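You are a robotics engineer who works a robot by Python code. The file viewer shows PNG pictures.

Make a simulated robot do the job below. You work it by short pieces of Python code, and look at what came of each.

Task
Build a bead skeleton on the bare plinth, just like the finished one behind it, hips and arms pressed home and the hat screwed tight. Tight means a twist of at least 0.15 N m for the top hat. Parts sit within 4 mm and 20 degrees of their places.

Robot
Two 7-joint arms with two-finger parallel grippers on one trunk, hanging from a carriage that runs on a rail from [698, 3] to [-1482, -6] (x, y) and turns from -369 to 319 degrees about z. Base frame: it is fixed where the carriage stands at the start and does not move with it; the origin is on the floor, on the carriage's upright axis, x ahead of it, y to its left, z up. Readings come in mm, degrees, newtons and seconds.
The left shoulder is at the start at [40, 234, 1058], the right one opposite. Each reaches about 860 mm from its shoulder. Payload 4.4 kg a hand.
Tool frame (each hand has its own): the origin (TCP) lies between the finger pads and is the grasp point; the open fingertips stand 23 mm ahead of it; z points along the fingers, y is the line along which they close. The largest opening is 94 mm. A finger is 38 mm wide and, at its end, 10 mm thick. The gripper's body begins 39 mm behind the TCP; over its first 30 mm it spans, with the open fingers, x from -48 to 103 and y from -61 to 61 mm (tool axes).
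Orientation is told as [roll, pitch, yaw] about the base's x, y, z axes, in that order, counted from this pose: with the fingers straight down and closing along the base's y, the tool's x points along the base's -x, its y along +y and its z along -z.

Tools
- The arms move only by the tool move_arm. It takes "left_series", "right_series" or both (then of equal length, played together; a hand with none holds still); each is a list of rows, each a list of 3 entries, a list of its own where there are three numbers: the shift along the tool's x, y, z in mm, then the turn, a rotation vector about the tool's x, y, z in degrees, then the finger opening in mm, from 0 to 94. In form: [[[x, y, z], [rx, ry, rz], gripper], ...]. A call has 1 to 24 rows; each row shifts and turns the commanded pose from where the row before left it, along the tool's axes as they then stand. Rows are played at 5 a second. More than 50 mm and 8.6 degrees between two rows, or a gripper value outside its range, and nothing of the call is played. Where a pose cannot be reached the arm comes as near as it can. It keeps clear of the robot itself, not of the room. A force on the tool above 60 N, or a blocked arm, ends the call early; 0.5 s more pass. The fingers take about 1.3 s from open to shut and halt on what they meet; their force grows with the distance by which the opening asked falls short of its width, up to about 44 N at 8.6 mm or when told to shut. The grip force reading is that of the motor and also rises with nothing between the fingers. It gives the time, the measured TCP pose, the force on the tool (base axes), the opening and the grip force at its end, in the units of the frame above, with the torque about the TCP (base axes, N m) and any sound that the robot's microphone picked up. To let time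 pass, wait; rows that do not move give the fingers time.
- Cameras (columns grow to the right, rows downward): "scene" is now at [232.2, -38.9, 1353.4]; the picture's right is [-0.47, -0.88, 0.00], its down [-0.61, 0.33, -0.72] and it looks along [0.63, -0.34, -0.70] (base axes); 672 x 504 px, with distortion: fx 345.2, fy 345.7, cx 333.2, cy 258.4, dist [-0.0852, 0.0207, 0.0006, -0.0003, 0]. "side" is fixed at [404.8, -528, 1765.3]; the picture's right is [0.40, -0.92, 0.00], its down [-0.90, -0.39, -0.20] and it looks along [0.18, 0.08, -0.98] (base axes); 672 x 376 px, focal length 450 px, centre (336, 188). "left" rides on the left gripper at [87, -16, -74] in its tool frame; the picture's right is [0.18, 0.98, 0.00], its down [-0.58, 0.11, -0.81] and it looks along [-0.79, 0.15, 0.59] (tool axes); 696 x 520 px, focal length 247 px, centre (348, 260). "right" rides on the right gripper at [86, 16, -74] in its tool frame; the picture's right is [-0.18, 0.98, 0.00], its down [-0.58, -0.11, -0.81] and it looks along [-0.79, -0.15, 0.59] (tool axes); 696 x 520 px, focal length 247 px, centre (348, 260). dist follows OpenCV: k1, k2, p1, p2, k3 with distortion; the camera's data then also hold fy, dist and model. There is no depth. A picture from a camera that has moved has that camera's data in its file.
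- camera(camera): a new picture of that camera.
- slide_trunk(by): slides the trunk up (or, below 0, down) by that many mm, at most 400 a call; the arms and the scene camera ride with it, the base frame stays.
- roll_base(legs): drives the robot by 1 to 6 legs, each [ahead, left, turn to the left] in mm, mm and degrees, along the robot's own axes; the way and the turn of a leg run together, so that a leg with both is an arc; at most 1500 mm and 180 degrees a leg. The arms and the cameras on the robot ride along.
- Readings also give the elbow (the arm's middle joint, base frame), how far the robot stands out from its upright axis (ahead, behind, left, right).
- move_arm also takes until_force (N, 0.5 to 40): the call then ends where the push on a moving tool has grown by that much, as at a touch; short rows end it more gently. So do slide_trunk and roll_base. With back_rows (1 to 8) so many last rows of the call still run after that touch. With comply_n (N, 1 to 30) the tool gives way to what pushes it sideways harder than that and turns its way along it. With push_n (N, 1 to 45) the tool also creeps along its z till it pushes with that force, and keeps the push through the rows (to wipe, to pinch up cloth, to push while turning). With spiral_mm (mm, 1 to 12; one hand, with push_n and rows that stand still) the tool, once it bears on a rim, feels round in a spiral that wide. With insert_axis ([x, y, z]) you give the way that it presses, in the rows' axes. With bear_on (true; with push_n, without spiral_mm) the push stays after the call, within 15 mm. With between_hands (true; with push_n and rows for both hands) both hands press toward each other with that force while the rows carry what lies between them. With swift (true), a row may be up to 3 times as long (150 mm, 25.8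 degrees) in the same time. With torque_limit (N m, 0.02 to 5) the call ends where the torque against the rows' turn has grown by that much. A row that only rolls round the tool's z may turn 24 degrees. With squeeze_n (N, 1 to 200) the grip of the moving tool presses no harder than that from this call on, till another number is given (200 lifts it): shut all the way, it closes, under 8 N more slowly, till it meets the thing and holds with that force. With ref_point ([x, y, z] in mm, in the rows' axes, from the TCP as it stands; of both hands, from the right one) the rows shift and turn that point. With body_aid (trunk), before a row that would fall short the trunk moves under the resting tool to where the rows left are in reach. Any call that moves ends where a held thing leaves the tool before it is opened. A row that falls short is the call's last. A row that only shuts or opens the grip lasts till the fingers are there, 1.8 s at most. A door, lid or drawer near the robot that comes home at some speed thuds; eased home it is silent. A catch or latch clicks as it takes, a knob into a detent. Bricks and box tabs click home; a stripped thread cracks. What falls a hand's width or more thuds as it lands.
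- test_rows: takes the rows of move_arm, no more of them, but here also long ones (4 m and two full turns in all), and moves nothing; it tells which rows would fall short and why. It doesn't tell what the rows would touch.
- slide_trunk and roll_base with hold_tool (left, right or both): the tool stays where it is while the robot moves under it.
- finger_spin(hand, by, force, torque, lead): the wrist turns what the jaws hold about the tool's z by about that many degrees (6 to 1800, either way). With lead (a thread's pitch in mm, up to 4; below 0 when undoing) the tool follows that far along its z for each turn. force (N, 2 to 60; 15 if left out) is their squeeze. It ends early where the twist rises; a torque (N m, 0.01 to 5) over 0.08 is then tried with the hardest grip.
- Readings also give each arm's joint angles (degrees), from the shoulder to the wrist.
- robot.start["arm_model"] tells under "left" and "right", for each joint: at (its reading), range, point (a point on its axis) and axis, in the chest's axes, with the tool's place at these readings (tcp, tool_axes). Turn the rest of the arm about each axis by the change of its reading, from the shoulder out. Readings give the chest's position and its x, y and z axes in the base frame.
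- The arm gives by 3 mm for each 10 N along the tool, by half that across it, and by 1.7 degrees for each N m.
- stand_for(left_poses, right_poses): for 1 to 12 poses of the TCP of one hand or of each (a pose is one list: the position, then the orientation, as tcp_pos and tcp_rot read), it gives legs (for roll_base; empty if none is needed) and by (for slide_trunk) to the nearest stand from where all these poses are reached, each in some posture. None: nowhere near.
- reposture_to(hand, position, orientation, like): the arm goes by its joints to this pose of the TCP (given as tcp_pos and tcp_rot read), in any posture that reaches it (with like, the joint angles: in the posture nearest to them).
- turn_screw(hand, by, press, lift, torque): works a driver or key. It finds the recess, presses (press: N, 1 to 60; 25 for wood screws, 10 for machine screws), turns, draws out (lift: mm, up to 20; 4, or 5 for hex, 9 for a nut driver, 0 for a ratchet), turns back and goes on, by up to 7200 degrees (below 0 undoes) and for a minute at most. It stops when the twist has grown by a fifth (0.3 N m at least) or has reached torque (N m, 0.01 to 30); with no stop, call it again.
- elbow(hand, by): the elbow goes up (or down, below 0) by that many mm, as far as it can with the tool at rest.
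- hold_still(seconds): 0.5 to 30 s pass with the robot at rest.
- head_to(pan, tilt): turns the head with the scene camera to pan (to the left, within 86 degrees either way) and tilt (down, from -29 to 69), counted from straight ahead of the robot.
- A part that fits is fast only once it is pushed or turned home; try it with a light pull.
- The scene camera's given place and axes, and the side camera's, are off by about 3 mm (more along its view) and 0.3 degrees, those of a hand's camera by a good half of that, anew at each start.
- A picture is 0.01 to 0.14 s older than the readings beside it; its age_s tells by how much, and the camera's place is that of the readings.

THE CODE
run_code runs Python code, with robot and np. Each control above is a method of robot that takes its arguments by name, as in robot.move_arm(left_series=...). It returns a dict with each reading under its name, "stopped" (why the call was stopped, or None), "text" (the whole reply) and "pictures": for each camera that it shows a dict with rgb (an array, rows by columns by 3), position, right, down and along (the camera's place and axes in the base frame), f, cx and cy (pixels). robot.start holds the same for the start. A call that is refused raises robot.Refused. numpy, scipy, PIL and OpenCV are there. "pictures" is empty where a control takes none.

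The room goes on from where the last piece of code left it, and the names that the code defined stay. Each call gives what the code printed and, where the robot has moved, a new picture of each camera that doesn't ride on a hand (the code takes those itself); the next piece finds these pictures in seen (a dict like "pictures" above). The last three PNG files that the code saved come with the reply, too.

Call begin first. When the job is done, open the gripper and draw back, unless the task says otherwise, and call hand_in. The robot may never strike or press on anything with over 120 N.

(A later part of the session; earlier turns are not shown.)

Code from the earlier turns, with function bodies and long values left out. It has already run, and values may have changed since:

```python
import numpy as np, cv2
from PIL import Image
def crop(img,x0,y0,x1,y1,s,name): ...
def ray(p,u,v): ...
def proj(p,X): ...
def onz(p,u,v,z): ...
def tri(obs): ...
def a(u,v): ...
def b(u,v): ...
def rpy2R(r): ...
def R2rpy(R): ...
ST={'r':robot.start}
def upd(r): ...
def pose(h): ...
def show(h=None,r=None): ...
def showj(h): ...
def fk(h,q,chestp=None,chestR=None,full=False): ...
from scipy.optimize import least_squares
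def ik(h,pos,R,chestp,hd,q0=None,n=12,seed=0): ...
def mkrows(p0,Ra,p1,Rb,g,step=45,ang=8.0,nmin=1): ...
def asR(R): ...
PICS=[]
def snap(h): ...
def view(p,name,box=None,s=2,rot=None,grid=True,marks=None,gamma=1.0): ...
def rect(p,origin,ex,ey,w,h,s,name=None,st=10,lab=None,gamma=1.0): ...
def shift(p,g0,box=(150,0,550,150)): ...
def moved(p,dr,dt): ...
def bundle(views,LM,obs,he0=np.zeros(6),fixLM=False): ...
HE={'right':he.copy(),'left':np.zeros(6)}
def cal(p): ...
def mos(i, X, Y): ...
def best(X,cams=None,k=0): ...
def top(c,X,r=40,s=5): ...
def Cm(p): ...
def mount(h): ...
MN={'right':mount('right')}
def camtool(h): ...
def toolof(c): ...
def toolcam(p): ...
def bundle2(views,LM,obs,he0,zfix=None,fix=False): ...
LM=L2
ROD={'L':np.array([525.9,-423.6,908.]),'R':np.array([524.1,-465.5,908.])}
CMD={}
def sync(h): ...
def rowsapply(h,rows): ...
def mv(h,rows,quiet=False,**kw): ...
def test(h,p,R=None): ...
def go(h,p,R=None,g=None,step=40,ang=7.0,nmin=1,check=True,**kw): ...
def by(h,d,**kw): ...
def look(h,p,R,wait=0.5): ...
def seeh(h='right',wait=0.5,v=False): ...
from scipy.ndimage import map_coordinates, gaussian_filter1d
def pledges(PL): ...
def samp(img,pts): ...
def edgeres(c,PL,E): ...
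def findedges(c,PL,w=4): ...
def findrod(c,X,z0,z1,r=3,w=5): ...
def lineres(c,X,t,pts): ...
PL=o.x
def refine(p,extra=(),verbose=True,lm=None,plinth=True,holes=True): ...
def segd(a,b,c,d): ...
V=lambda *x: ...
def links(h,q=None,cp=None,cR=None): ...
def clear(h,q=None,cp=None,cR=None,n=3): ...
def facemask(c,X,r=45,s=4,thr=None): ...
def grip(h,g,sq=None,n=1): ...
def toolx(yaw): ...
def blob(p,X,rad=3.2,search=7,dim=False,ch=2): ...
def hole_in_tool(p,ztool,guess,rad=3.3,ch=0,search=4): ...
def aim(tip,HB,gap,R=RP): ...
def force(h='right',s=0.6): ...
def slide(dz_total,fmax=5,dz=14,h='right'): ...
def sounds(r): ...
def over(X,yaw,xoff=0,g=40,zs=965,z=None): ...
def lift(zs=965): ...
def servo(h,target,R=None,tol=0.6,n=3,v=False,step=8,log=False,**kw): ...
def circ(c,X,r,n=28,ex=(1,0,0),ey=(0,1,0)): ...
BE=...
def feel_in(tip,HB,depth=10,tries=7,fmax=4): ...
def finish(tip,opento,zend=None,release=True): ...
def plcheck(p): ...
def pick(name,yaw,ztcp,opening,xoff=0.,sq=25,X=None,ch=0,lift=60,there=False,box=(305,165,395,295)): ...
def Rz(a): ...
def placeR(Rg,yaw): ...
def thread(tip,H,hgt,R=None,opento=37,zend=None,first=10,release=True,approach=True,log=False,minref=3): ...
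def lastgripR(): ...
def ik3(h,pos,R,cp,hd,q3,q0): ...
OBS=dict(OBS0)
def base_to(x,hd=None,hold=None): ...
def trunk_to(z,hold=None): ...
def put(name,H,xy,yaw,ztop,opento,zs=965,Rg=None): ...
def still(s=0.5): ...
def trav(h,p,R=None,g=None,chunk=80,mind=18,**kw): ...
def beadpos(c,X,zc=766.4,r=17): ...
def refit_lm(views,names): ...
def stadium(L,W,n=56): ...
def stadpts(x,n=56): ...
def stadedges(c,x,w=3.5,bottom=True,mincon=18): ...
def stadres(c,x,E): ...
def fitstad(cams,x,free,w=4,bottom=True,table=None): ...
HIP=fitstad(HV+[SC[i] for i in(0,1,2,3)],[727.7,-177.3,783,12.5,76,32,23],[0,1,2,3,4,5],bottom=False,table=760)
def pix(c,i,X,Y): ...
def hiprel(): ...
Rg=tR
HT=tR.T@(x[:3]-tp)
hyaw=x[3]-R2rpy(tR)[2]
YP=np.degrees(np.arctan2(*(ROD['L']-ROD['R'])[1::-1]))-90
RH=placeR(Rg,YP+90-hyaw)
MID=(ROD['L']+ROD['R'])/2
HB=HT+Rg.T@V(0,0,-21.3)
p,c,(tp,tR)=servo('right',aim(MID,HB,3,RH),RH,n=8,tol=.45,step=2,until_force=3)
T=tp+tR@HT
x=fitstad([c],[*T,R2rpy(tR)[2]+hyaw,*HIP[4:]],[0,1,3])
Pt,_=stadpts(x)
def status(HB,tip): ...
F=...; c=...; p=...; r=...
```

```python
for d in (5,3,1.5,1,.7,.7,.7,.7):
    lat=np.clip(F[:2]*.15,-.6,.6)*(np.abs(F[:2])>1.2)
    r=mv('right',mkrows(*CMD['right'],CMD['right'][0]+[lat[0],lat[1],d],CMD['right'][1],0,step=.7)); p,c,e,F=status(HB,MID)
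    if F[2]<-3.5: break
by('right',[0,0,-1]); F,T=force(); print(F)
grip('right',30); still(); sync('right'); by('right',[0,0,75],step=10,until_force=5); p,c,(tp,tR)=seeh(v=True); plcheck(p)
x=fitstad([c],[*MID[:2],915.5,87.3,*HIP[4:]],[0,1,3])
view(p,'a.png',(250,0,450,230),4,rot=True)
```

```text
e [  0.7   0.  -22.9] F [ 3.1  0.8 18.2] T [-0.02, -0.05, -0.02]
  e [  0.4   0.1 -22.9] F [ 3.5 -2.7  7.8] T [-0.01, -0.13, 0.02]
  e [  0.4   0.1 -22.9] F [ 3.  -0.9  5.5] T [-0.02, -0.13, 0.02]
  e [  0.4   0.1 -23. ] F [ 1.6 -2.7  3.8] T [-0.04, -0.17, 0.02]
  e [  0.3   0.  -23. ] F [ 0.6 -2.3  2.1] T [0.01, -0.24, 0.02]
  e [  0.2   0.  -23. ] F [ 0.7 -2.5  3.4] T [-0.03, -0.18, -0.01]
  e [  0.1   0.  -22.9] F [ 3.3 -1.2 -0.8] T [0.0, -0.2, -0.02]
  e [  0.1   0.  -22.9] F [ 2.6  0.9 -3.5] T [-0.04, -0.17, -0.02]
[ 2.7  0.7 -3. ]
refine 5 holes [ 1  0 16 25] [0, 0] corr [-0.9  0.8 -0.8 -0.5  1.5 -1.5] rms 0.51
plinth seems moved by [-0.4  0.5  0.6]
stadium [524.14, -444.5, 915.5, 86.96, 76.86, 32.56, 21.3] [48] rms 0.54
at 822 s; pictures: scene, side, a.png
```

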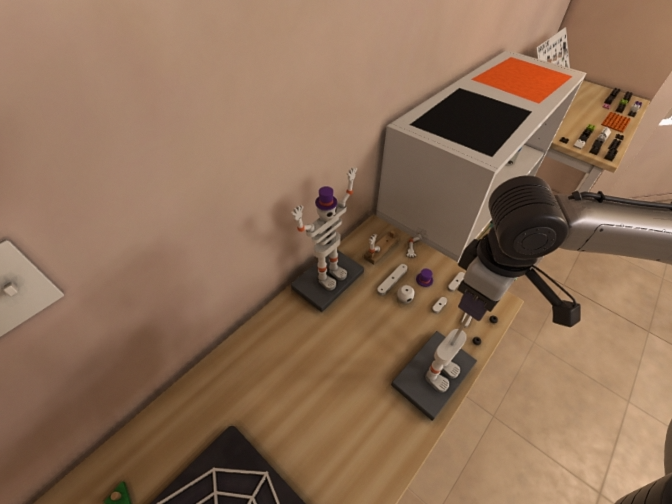

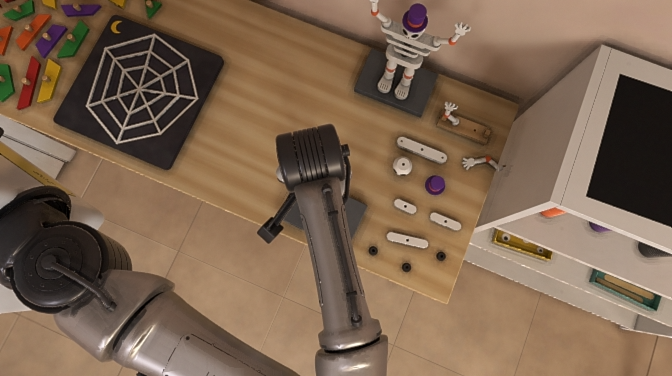

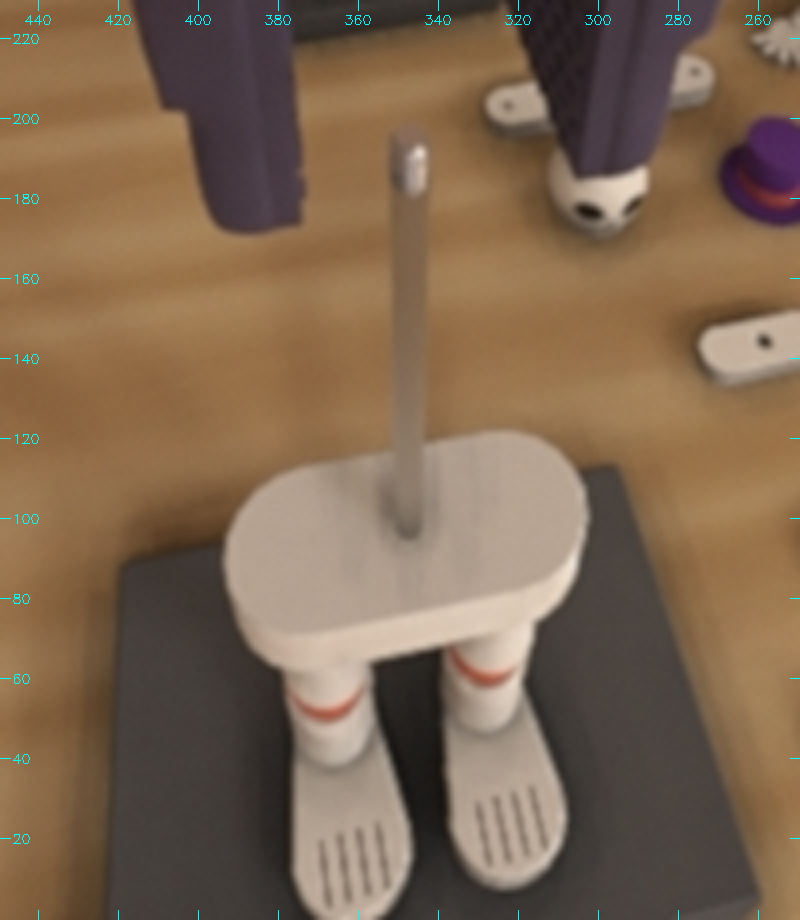

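```python
OBS.update({'spine':(V(525,-444.8,900),V(525,-444.8,1040),4),'hips':(V(526,-422,904),V(524,-468,904),19)})
S1=c
sync('left'); show('left'); showj('left')
trav('left',[640,40,1100],[0,-20,-50]); showj('left')
trav('left',[560,-200,1000],[0,-40,-85]); showj('left'); still(); l1=snap('left')
trav('left',[545,-300,925],[0,-40,-95]); showj('left'); still(); l2=snap('left')
view(l1,'a.png',(150,0,560,300),3,rot=True); view(l2,'b.png',(200,20,480,300),4,rot=True)
```

```text
left t 822.1 pos [665.6, 198.7, 1235.6] rot [0.1, 0.1, -10.5] F [1.1, 0.3, 0.8] T [0.01, 0.0, -0.01] gap 93.7 gf 0.1 stop None
left q [108.8, 61.8, -74.1, 131.6, 119.2, -107.3, 75.6] elbow [617.2, 499.1, 1284.9] chest [291.8, 1.2, 1214.0] base [290.6, 0.3, -10.3]
Traceback (most recent call last):
  File "code66", line 5, in <module>
    trav('left',[640,40,1100],[0,-20,-50]); showj('left')
    ~~~~^^^^^^^^^^^^^^^^^^^^^^^^^^^^^^^^^^
  File "code54", line 5, in trav
    if 'every row is in reach' not in t: raise RuntimeError(t)
                                         ^^^^^^^^^^^^^^^^^^^^^
RuntimeError: left hand would fall short: row 6 (row 6: joint 4 at its end (1 is at the shoulder); short by 23.0 mm and 5.0 degrees; the last pose is in reach with the trunk moved by -50.0 mm; with body_aid the robot looks for a place from which the rows are in reach)
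at 822 s; pictures: scene, side
```

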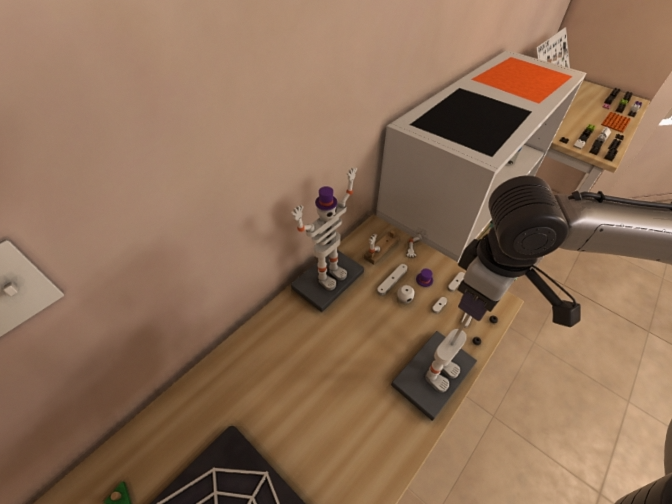

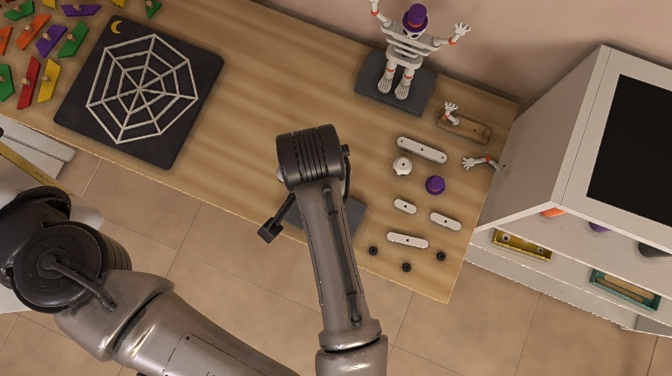

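```python
def clear(h,q=None,cp=None,cR=None,n=3):
    Lk=links(h,q,cp,cR)
    out=[(round(segd(a,b,c,d)-r-s),k,o) for k,(a,b,r) in Lk.items() for o,(c,d,s) in OBS.items()]
    out+=[(round(930-max(a[0],b[0])-r),k,'wall') for k,(a,b,r) in Lk.items()]+[(round(min(a[2],b[2])-r-765),k,'table') for k,(a,b,r) in Lk.items()]
    return sorted(out)[:n]
trav('left',[660,-40,1130],[0,-5,-35]); showj('left')
trav('left',[560,-200,1000],[0,-40,-85]); showj('left'); still(); l1=snap('left')
trav('left',[545,-300,925],[0,-40,-95]); showj('left'); still(); l2=snap('left'); print(clear('left'))
view(l1,'a.png',(150,0,560,300),3,rot=True); view(l2,'b.png',(200,20,480,300),4,rot=True)
```

```text
left q [97.2, 23.5, -83.5, 124.4, 95.6, -92.8, 76.9] elbow [741.4, 278.2, 1264.0] chest [290.7, 0.3, 1217.0] base [290.6, 0.3, -10.2]
left q [78.8, 6.5, -98.2, 124.7, 44.6, -61.7, 53.0] elbow [739.9, 168.2, 1137.9] chest [291.2, 1.1, 1215.9] base [290.6, 0.3, -10.3]
left q [73.6, -7.0, -104.2, 102.2, 46.9, -48.2, 39.0] elbow [705.9, 88.0, 1103.8] chest [291.8, 1.3, 1215.8] base [290.6, 0.3, -10.3]
[(129, 'neck', 'hips'), (136, 'cam', 'table'), (144, 'neck', 'rodL')]
at 831 s; pictures: scene, side, a.png, b.png
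```

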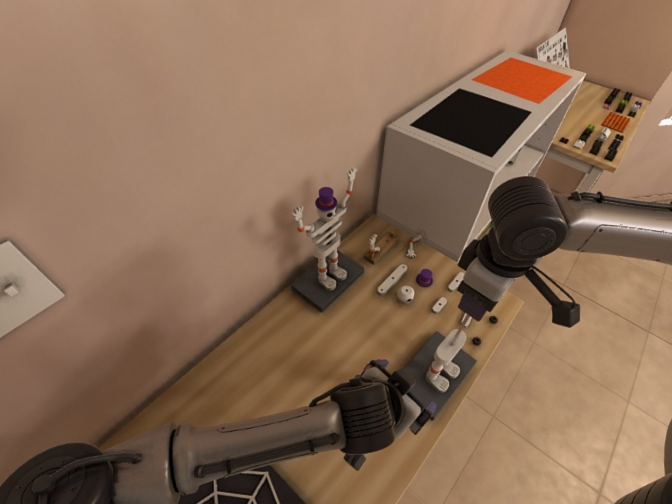

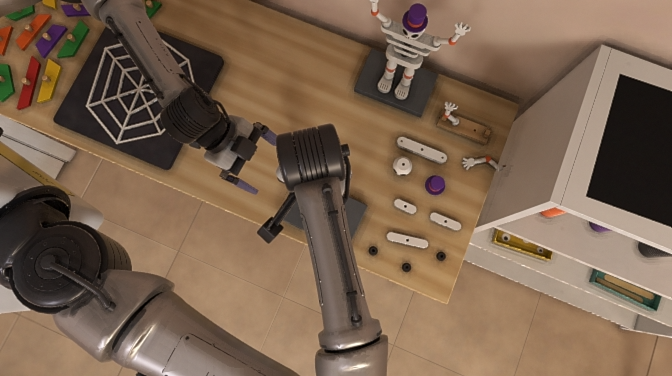

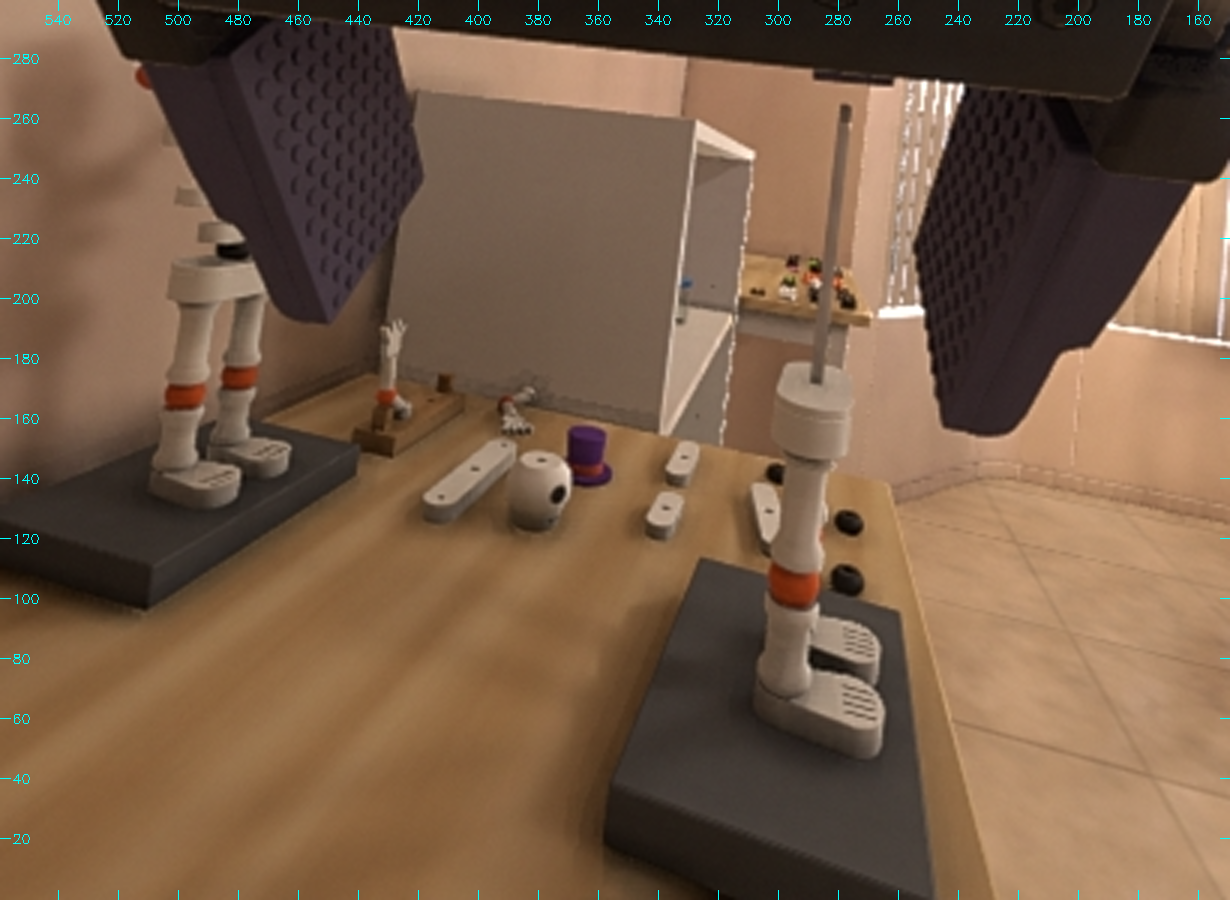

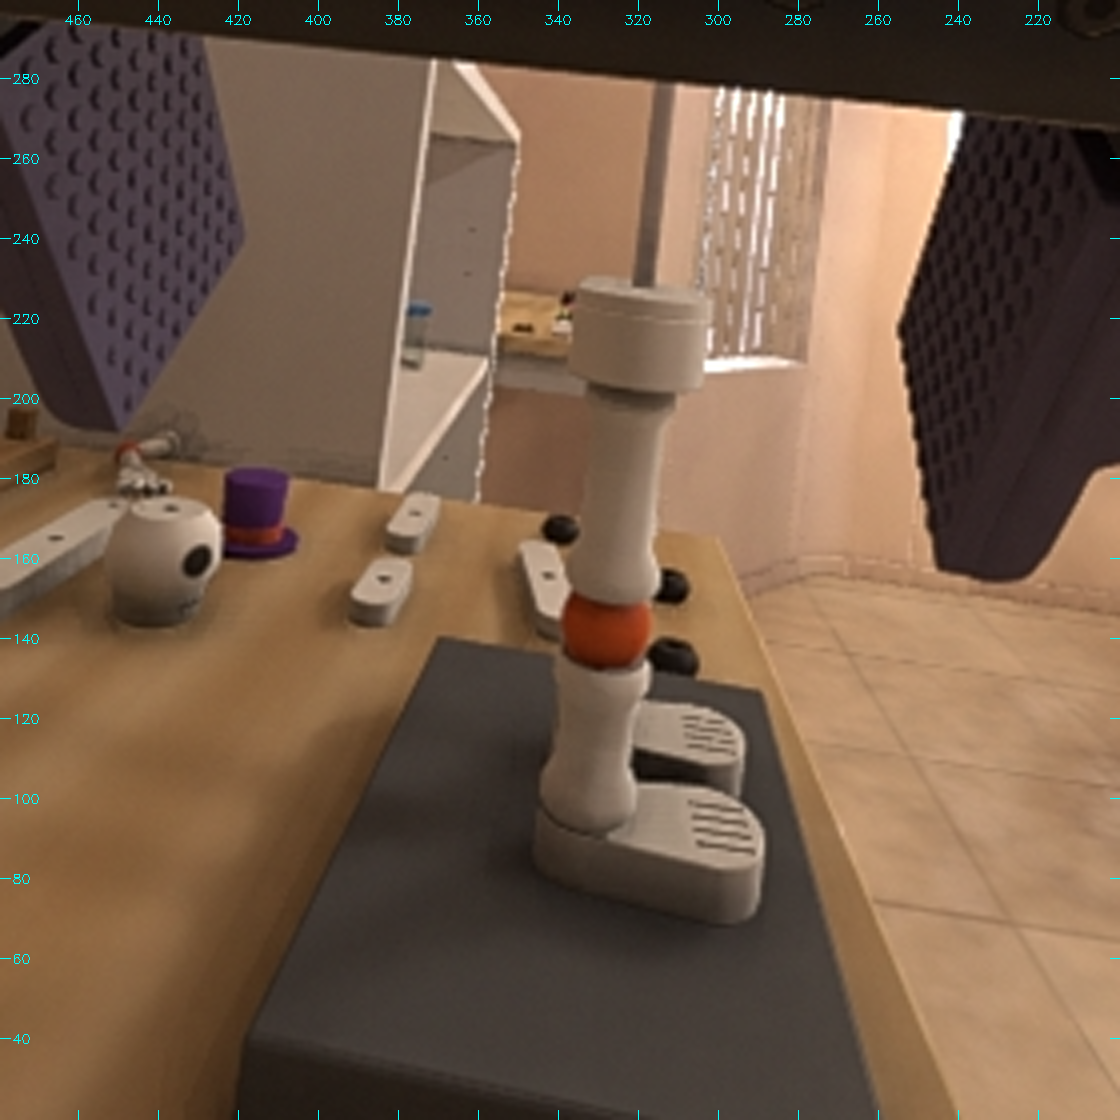

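```python
LV=[l1,l2]
for p,R in [([545,-320,885],[0,-40,-95]),([600,-330,930],[0,-15,-110]),([640,-330,930],[0,0,-90]),([610,-300,1000],[0,-10,-80]),([545,-300,1030],[0,-45,-95])]:
    try: trav('left',p,R)
    except RuntimeError as e: print(e); continue
    still(); LV.append(snap('left'))
MN['left']=mount('left')
def fit_he(h,views):
    he=HE[h].copy(); nv=len(views); cams=[cal(p) for p in views]
    for it in range(3):
        obs=[(i,n,o[0]) for i,c in enumerate(cams) for n in LM for o in [blob(c,LM[n],rad=2.4 if n in('shL','shR') else 3.2,search=7 if it==0 else 4)] if o is not None and abs(c['position'][2]-770)/np.linalg.norm(c['position']-LM[n])>.4]
        EE=[findedges(c,PL,w=5 if it==0 else 3) for c in cams]
        def mk(x): return [moved(moved(v,d[:3]/1000,d[3:]),x[:3]/1000,x[3:6]) for v,d in zip(views,x[6:].reshape(nv,6))]
        def f(x):
            cs=mk(x); dv=x[6:].reshape(nv,6)
            return np.concatenate([(proj(cs[i],LM[n])-uv)/.15 for i,n,uv in obs]+[edgeres(c,PL,E)/.5 for c,E in zip(cs,EE) if E]+[dv[:,:3].ravel(),dv[:,3:].ravel()/.7,x[:3]/4,x[3:6]/2])
        o=least_squares(f,np.r_[he,np.zeros(6*nv)],loss='soft_l1',f_scale=1.5); he=o.x[:6]; cams=mk(o.x)
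        print(he,len(obs),[len(E) for E in EE],'rms %.2f'%np.std(o.fun))
    print(np.sqrt(np.diag(np.linalg.inv(o.jac.T@o.jac)))[:6]); HE[h]=he; return cams
LC=fit_he('left',LV)
i1=rect(LC[2],[525.9,-423.7,0],[-1,0,0],[0,0,1],(-35,55),(775,930),5)
i2=rect(LC[0],[524.9,-444.8,0],[-1,0,0],[0,0,1],(-20,20),(900,1055),5)
i3=rect(LC[-1],[524.9,-444.8,0],[-1,0,0],[0,0,1],(-20,20),(900,1055),5)
Image.fromarray(np.hstack([i1,i2,i3])).save('a.png')
```

```text
OFF by [ 4.2 -2.3  3.8] 0.4208656005453745
left [86.63, -15.94, -74.07] [0.8 0.6 0.5]
[-2.6  2.1 -1.1 -0.4  2.1 -1.9] 22 [56, 64, 57, 33, 35, 53, 21] rms 0.66
[-2.6  2.4 -1.  -0.5  2.1 -1.8] 23 [58, 63, 63, 38, 38, 54, 19] rms 0.37
[-2.6  2.4 -1.  -0.5  2.1 -1.8] 23 [58, 63, 63, 38, 38, 54, 19] rms 0.37
[1.  0.9 0.8 0.5 0.5 0.4]
at 841 s; pictures: scene, side, a.png
```

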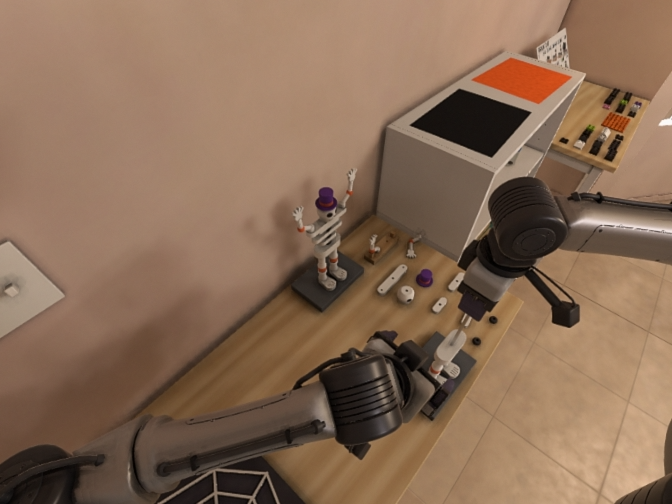

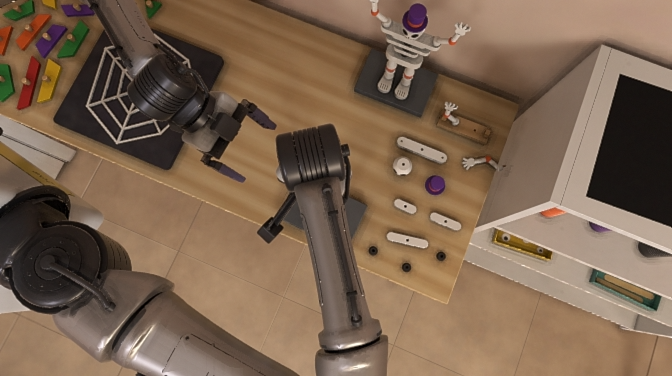

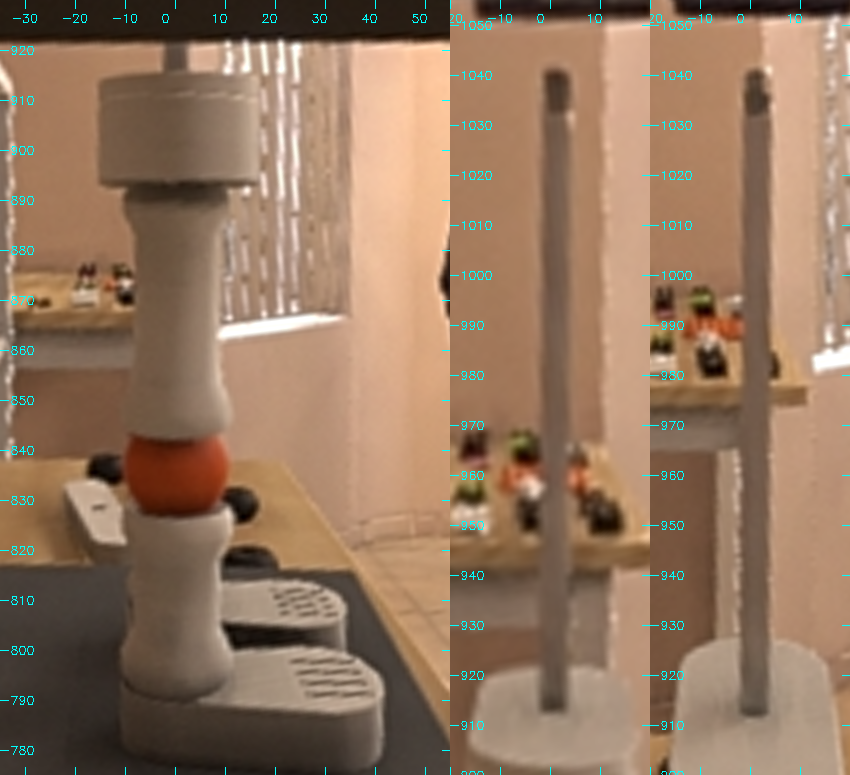

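```python
i0=rect(S1,[524,0,0],[0,-1,0],[0,0,1],(430,460),(905,1050),5)
trav('left',[545,-255,1035],[0,-45,-95])
p,c,_=seeh(); i1=rect(c,[524,0,0],[0,-1,0],[0,0,1],(430,460),(905,1050),5)
trav('right',[525,-445,1085],[0,0,-92.7]); showj('right'); p,c,_=seeh(v=True); plcheck(p); i2=rect(c,[0,-444.8,0],[-1,0,0],[0,0,1],(-540,-510),(905,1050),5)
Image.fromarray(np.hstack([i0,i1,i2])).resize((900,1450)).save('b.png')
```

```text
right q [77.5, 91.3, -71.4, 137.2, 94.8, -94.0, 128.4] elbow [245.4, -608.9, 1221.9] chest [292.0, 1.3, 1215.3] base [290.6, 0.3, -10.3]
refine 6 holes [ 0 30  0 12] [0, 0] corr [ 0.4  0.1  0.8  0.2 -0.6 -0.3] rms 0.38
plinth seems moved by [-0.1 -0.2  0.1]
at 847 s; pictures: scene, side, b.png
```

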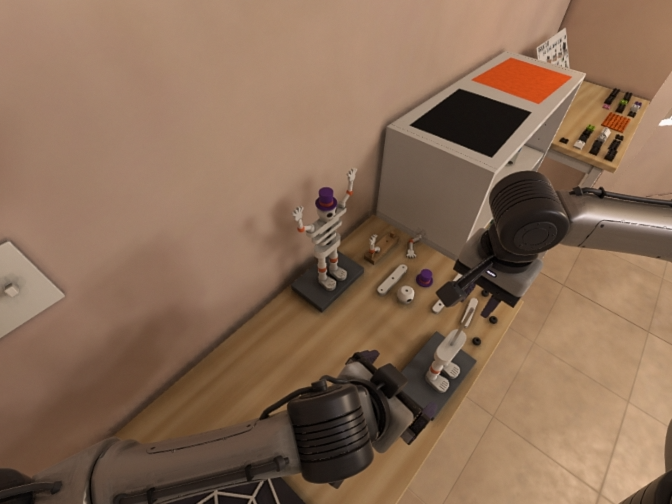

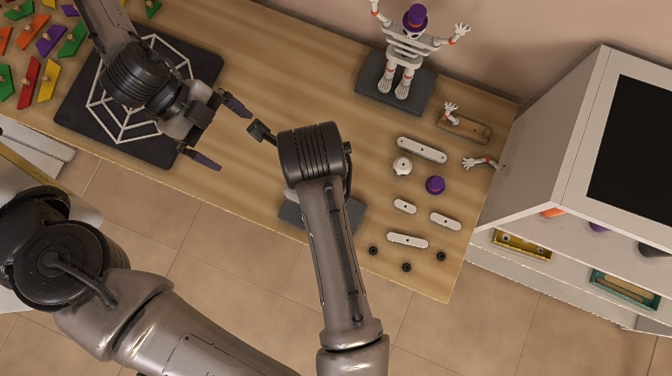

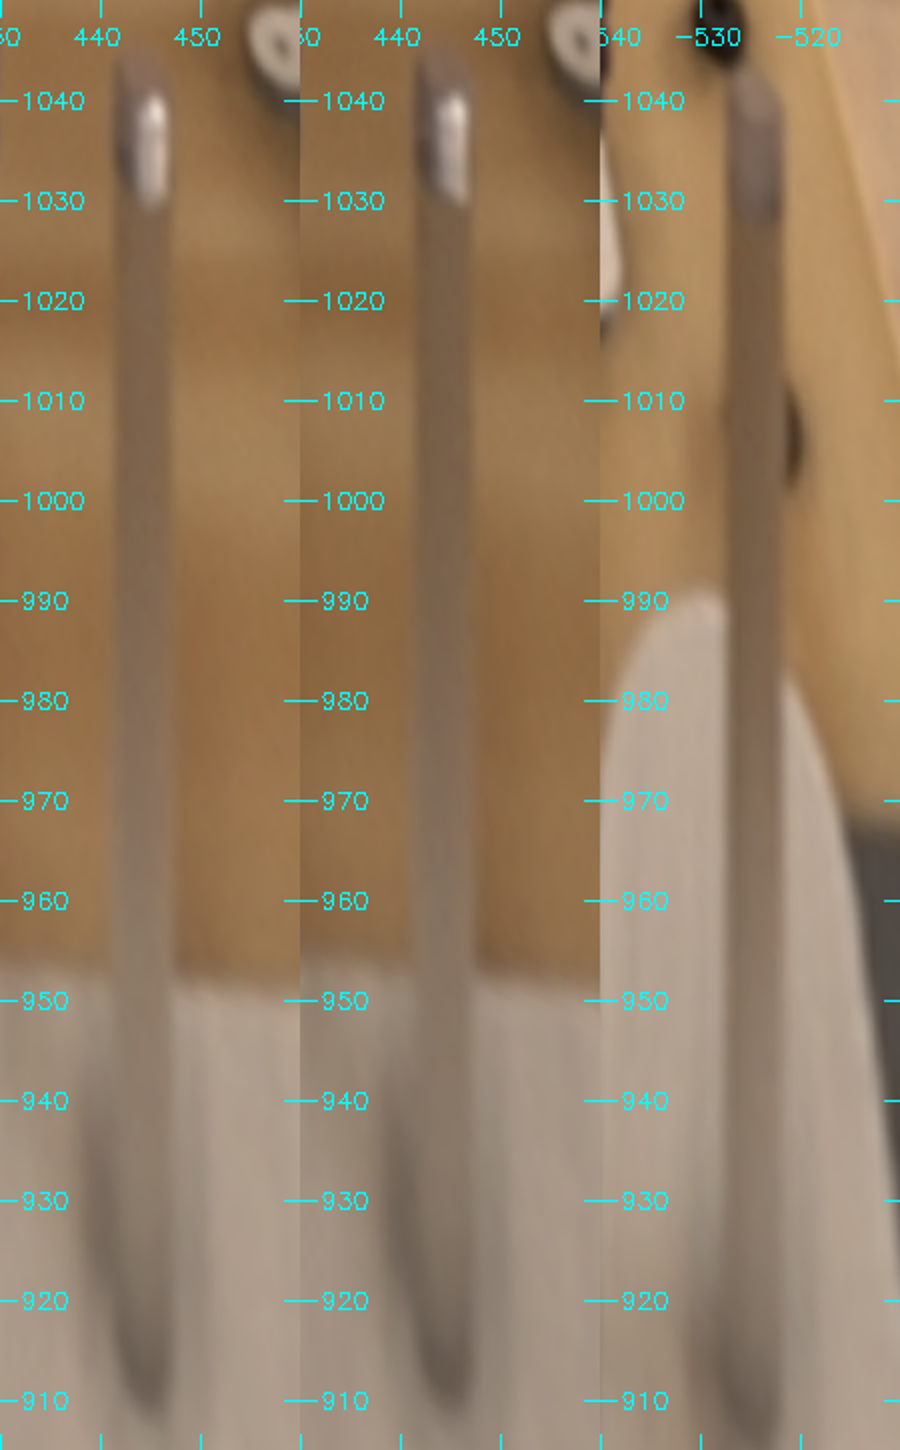

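```python
SP=V(524.5,-444.3,1041.3); OBS['spine']=(V(524.5,-444.3,900),SP.copy(),4)
def links(h,q=None,cp=None,cR=None):
    pos,R,pts,axs=fk(h,q if q is not None else ST['r'][h+'_joint angles'],cp,cR,True)
    sg=1 if h=='right' else -1
    T=lambda *x: pos+R@np.array(x,float)
    return {'upper':(pts[1],pts[3],58),'elbow':(pts[3]-axs[3]*25,pts[3]+axs[3]*25,60),'fore':(pts[3],pts[5],50),'wrist':(pts[5]-axs[5]*20,pts[5]+axs[5]*20,55),'neck':(pts[5],T(0,0,-90),48),'cam':(T(90,16*sg,-76),T(40,16*sg,-115),24),'body':(T(0,-33,-69),T(0,33,-69),32)}
ZT=1095
def fetch(X,yaw,g,xoff=0,hover=22):
    g0=X+toolx(yaw)*xoff; p0=CMD['right'][0]
    if p0[2]<ZT-3 and np.hypot(*(p0-SP)[:2])<120: trav('right',[p0[0],p0[1],ZT])
    trav('right',[min(g0[0],600),-610,ZT],[0,0,yaw],g=g); trav('right',[g0[0],g0[1],940],[0,0,yaw]); trav('right',[g0[0],g0[1],X[2]+23+hover],[0,0,yaw]); showj('right')
def bring(R):
    p0=CMD['right'][0]; trav('right',[p0[0],p0[1],940]); trav('right',[min(p0[0],600),-610,ZT]); trav('right',[530,-470,ZT],R)
def pickbead(name,yaw,sq=20):
    X=BE[name].copy(); R=rpy2R([0,0,yaw])
    def meas():
        p,c,(tp,tR)=seeh(); Q=beadpos(c,X); return p,c,tp,tR,Q
    p,c,tp,tR,Q=meas(); print('hover',Q,X,c['nref']); by('right',[Q[0][0]-tp[0],Q[0][1]-tp[1],800-tp[2]],step=6)
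    for k in range(5):
        p,c,tp,tR,Q=meas(); e=V(Q[0][0]-tp[0],Q[0][1]-tp[1],784.6-tp[2])
        if np.abs(e[:2]).max()<1.3 and abs(e[2])<.9: break
        by('right',e*[.7,.7,.9],step=4,nmin=2,until_force=5)
    print('at',tp,'bead',Q,c['nref']); p0=p; hz=tR.T@(V(*Q[0][:2],772.8)-tp)
    grip('right',0,sq=sq); still(); p1,c1,(tp1,tR1)=seeh(wait=0); dz=(tp1-tp)[2]*(1 if c1['nref']>=2 else .5)
    by('right',[0,0,12],step=4); by('right',[0,0,40]); still(); p=snap('right'); H=V(hz[0],-.25,hz[2]+dz)
    print('H',H,'dz %.1f'%dz,c1['nref'],'gap',ST['r']['right_finger_gap'])
    Image.fromarray(np.hstack([view(q,None,(315,185,385,245),5,rot=True,grid=False,gamma=.55,marks=circ(toolcam(q),h,3.6,8)) for q,h in zip((p0,p1,p),(hz,H,H))])).save('a.png')
    return H,tR1
trav('right',[525,-445,ZT],[0,0,-30]); trav('right',[520,-600,ZT],[0,0,0]); trunk_to(1180); 
fetch(BE['black2'],0,36); H,Rg=pickbead('black2',0)
```

```text
chest [292.2, 2.2, 1184.4] None
least clearance (36, 'body', 'hips')
right q [62.1, 93.7, -99.6, 112.5, 75.2, -54.9, 13.0] elbow [224.9, -606.6, 1173.2] chest [292.5, 1.3, 1180.9] base [290.6, 0.3, -10.3]
hover (array([ 488.1, -580.8,  766.4]), np.float64(19.59999999999993), np.float64(17.999999999999936)) [ 489.8 -580.3  772.8] 2.0
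at [ 486.2 -581.6  784.5] bead (array([ 486.5, -582. ,  766.4]), np.float64(21.199999999999925), np.float64(18.199999999999935)) 1.1
H [-0.3 -0.2 11.7] dz 0.0 1.0 gap 18.6
at 867 s; pictures: scene, side, a.png
```

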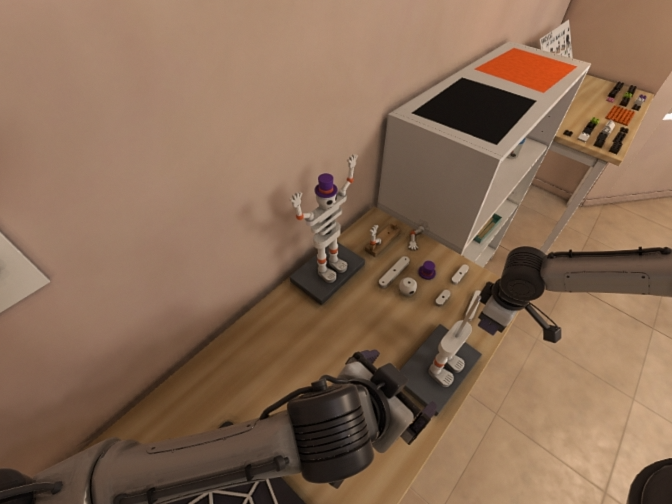

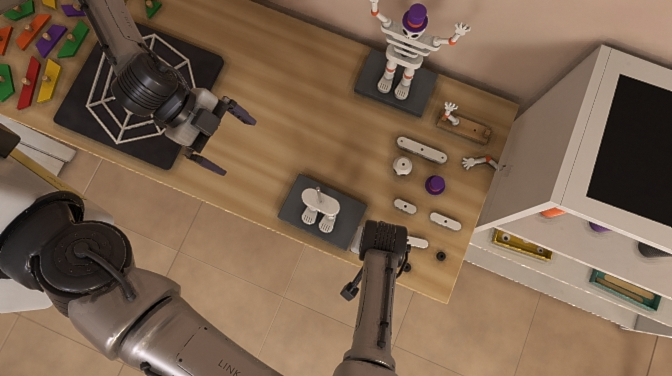

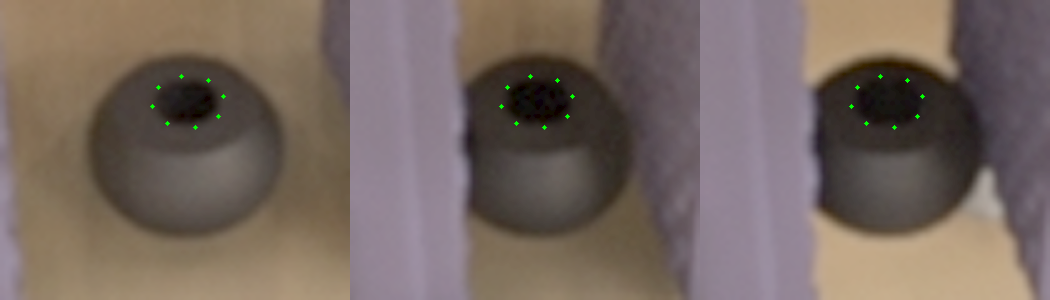

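```python
for q in PICS[-4:-1]: print(q['tcp'][0],toolof(cal(q))[0],toolof(refine(q,verbose=False))[0])
R=placeR(Rg,YP); bring(R); showj('right'); HB=H+[0,0,12.8]
p,c,(tp,tR)=servo('right',aim(SP,HB,9,R),R,n=2,step=4,v=True)
def lview(c_,z0=1025,z1=1075,s=10,half=28,y=None,marks=()):
    y=SP[1] if y is None else y
    im=rect(c_,[SP[0],y,0],[-1,0,0],[0,0,1],(-half,half),(z0,z1),s,gamma=.75)
    for X in marks: cv2.circle(im,(int((SP[0]-X[0]+half)*s),int((z1-X[2])*s)),2,(0,255,0),-1)
    return im
pl=snap('left'); cl=refine(pl)
i1=lview(cl,marks=[tp+tR@HB,SP]+[tp+tR@V(x_,10,23) for x_ in(-19,19)])
i2=view(p,None,(305,150,395,250),5,rot=True,marks=[proj(c,SP),proj(c,SP-[0,0,30]),proj(toolcam(p),H)],gamma=.7)
Image.fromarray(np.hstack([i1[:500],i2[:500]])).save('a.png')
```

```text
[ 490.5 -579.   786.5] [ 491.5 -581.4  786.9] [ 490.4 -581.3  785. ]
[ 488.7 -580.8  784.8] [ 487.4 -581.7  786.6] [ 486.2 -581.6  784.5]
[ 488.8 -580.9  784.9] [ 487.4 -581.8  786.6] [ 486.2 -581.7  784.5]
OFF by [-0.2  4.9 -4.5] 0.293470633634366
right q [75.5, 91.6, -61.9, 133.2, 99.1, -99.7, 34.5] elbow [243.8, -605.7, 1194.0] chest [292.0, 2.1, 1185.7] base [290.6, 0.3, -10.3]
refine 6 holes [ 0  0 13 21] [0, 0] corr [-0.6 -0.8  0.3 -0.1  0.4 -1.3] rms 0.43
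refine 4 holes [ 0  0 14 24] [0, 0] corr [-0.3  0.6 -0.1 -0.1 -0.1  0.3] rms 0.27
refine 4 holes [ 0  0 12 24] [0, 0] corr [ 0.2 -0.2 -0.5 -0.8  0.1 -0.1] rms 0.27
servo 2 at [ 524.2 -444.7 1075.5] err [-0.1  0.8 -0.7] rot [-0.4 -0.3 -2.4] nref 7.6
refine 7 holes [ 6 22  0 16] [0, 0] corr [-0.9 -1.7  1.3  0.2 -0.3 -0.1] rms 0.56
at 876 s; pictures: scene, side, a.png
```

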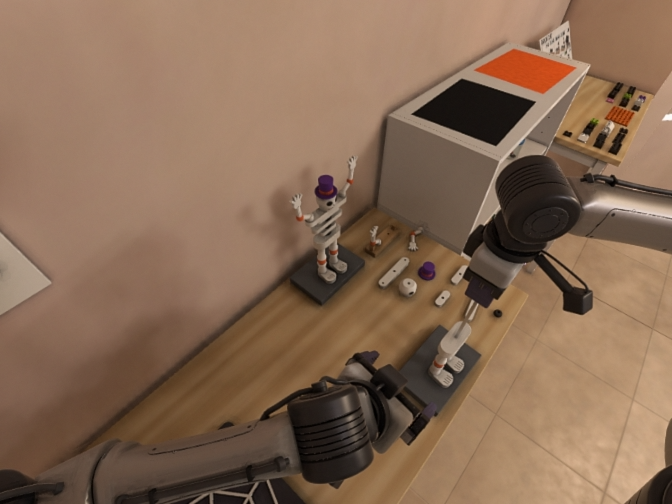

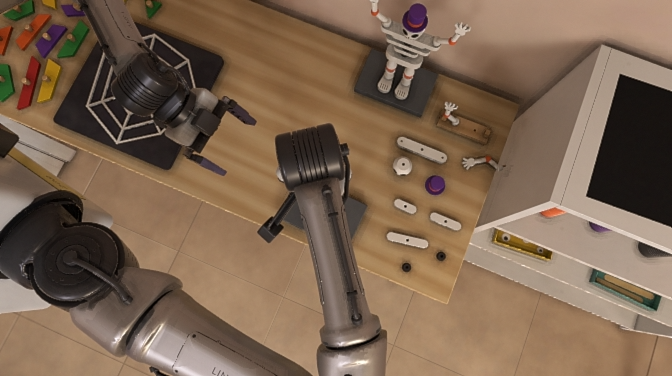

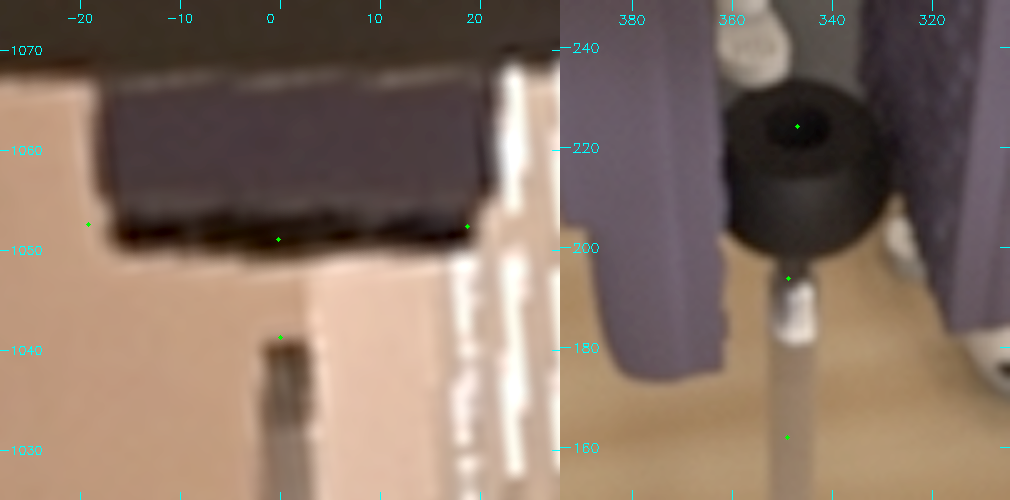

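```python
ZS={'lo':916}
def findspine(c,r=2.9,w=2.5):
    out=[]; d=SP-c['position']
    if np.hypot(*d[:2])>420: return out
    side=np.cross([0,0,1],d); side/=np.linalg.norm(side); A=np.arange(-r-w-2,r+w+2.001,.1); ri=int(round(r/.1))
    for z in np.arange(ZS['lo']+12,SP[2]-16,12):
        XX=V(SP[0],SP[1],0)+A[None,:,None]*side+np.arange(z-5,z+5.1,1)[:,None,None]*V(0,0,1)
        if (XX[0,0]-c['position'])@c['along']<40: continue
        uv=proj(c,XX.reshape(-1,3)).reshape(XX.shape[:2]+(2,))
        if uv[...,1].max()>(178 if c['cam']=='right' else 265) or uv[...,1].min()<3 or uv[...,0].min()<3 or uv[...,0].max()>690: continue
        S=samp(c['rgb'],uv).mean(0); S=np.log(S+5); G=gaussian_filter1d(np.stack([S[:,0]*.6,(S[:,0]-S[:,2])*2],1),4,axis=0,order=1); g=np.linalg.norm(G,axis=1)
        sc=np.sqrt(g[:-2*ri]*g[2*ri:]); k=sc[10:-10].argmax()+10
        if k in(10,len(sc)-11) or sc[k]<.006: continue
        out.append(proj(c,V(SP[0],SP[1],z)+side*A[k+ri]))
    return out
def refine(p,extra=(),verbose=True,lm=None,plinth=True,holes=True,spine=True):
    c=cal(p); ob=[]
    if holes:
        for n,X in (lm or LM).items():
            o=blob(c,X,rad=2.4 if n in('shL','shR') else 3.2,search=4)
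            if o is not None: ob.append((n,X,o[0]))
    ob+=[('x',X,uv) for X,uv in extra]
    E=findedges(c,PL) if plinth else []
    if len(E)<8: E=[]
    Sp=findspine(c) if spine and plinth and E else []
    if not ob and not E:
        if verbose: print('no landmarks')
        c['nref']=0; return c
    def f(x):
        q=moved(c,x[:3]/1000,x[3:]); return np.concatenate([(proj(q,X)-uv)/.15 for n,X,uv in ob]+[lineres(q,SP,[0,0,1],Sp)/.25 if Sp else np.zeros(0),edgeres(q,PL,E)/.6 if E else np.zeros(0),x[:3]/1.0,x[3:]/.7])
    o=least_squares(f,np.zeros(6),loss='soft_l1',f_scale=1.5); q=moved(c,o.x[:3]/1000,o.x[3:])
    q['spres']=lineres(q,SP,[0,0,1],Sp) if Sp else np.zeros(0)
    if verbose: print('refine',len(ob),'holes',np.bincount([e for e,_ in E],minlength=4) if E else 0,'spine',q['spres'],'corr',o.x,'rms %.2f'%np.sqrt(np.mean(f(o.x)[:-6]**2)))
    q['nref']=len(ob)+len(E)/10; return q
tops=[q for q in PICS[-25:] if q['cam']=='right' and q['tcp'][0][2]>1070 and abs(q['tcp'][0][1]+445)<8]
cs=[refine(q,verbose=False,spine=False) for q in tops]; Sp=[findspine(c) for c in cs]
for q,c,s in zip(tops,cs,Sp): print(q['id'],R2rpy(q['tcp'][1])[2].round(),lineres(c,SP,[0,0,1],s))
o=least_squares(lambda x:np.concatenate([lineres(c,[x[0],x[1],1000],[0,0,1],s) for c,s in zip(cs,Sp) if s]),SP[:2],loss='soft_l1',f_scale=.3); print(o.x)
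```

```text
341 -2.0 [-0.  -0.1  0.   0.5 -0.6]
349 -2.0 [-0.  -0.   0.1  0.3  0.6]
350 -93.0 [-0.6 -0.6 -0.4 -0.4 -0.4  0.6 -0.2 -0.3 -0.5]
358 -2.0 [0.4 0.7 0.7 0.9 0.3 1.2]
359 -2.0 [0.8 0.7 0.9 0.9 1.6]
[ 524.7 -444.7]
at 876 s; pictures: none, as the robot has not moved
```

```python
SP[:2]=[524.6,-444.7]
ok=thread(SP,H,12.8,R=R,opento=28,approach=False); print(ok)
if ok:
    ZS['lo']=930; X=LM['rib_s']; fetch(X,-91,38); p,c,_=seeh(); m=facemask(c,X); print(m); yaw=m[1]-180
    assert abs(yaw+91)<5
    H=pick('rib_s',yaw,784.6,38,sq=25,box=(305,140,395,270)); Rg=lastgripR()
```

```text
servo 7 at [ 523.8 -444.1 1069. ] err [ 0.4 -0.3 -0.2] rot [-0.4 -0.3 -2.4] nref 7.9
  feel [-0.9  0.7 -8. ] F [0.3 0.1 0.2]
  feel [ -0.3   0.6 -10.4] F [ 0.  -0.5 -0.8]
  z 1055.8 F [-0.4 -0.9  0.2]
  z 1041.8 F [ 0.4 -0.4  0.3]
  z 1027.8 F [ 0.5  0.5 -0.3]
  z 1013.8 F [-0.7 -0.2 -0.3]
  z 1007.7 F [0.6 0.5 0.4]
released at [ 524.3 -444.1 1007.3] [] []
True
right q [51.3, 76.7, -77.5, 90.7, 80.6, -65.1, 95.6] elbow [318.6, -605.1, 1120.0] chest [291.8, 1.3, 1185.1] base [290.6, 0.3, -10.3]
(array([-0.6, -0.1]), np.float64(89.41556395359824), array([16.8, 49.7]))
servo 1 at [ 610.  -610.2  802.9] err [-0.8 -0.1 -1.9] rot [ -0.2  -0.  -90.8] nref 4.0
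hole from hover [0.2 0.2 0. ]
servo 3 at [ 609.8 -610.7  784.6] err [-0.6  0.4 -0. ] rot [ -0.1  -0.  -90.8] nref 2.0
right t 926.2 pos [610.6, -609.6, 785.6] rot [-0.3, 0.0, -91.5] F [-0.2, -0.4, 0.2] T [0.01, -0.01, 0.0] gap 16.7 gf 24.7 stop None
expected [ 0.4 -0.6 14.6] [ 0.4 -0.3 14.9] 2.0 seen [ 0.7 -0.1 14.6] [ 0.7 -0.1 14.9] gap 16.7
H [ 0.5 -0.2 14.9]
at 928 s; pictures: scene, side, b.png, a.png
```

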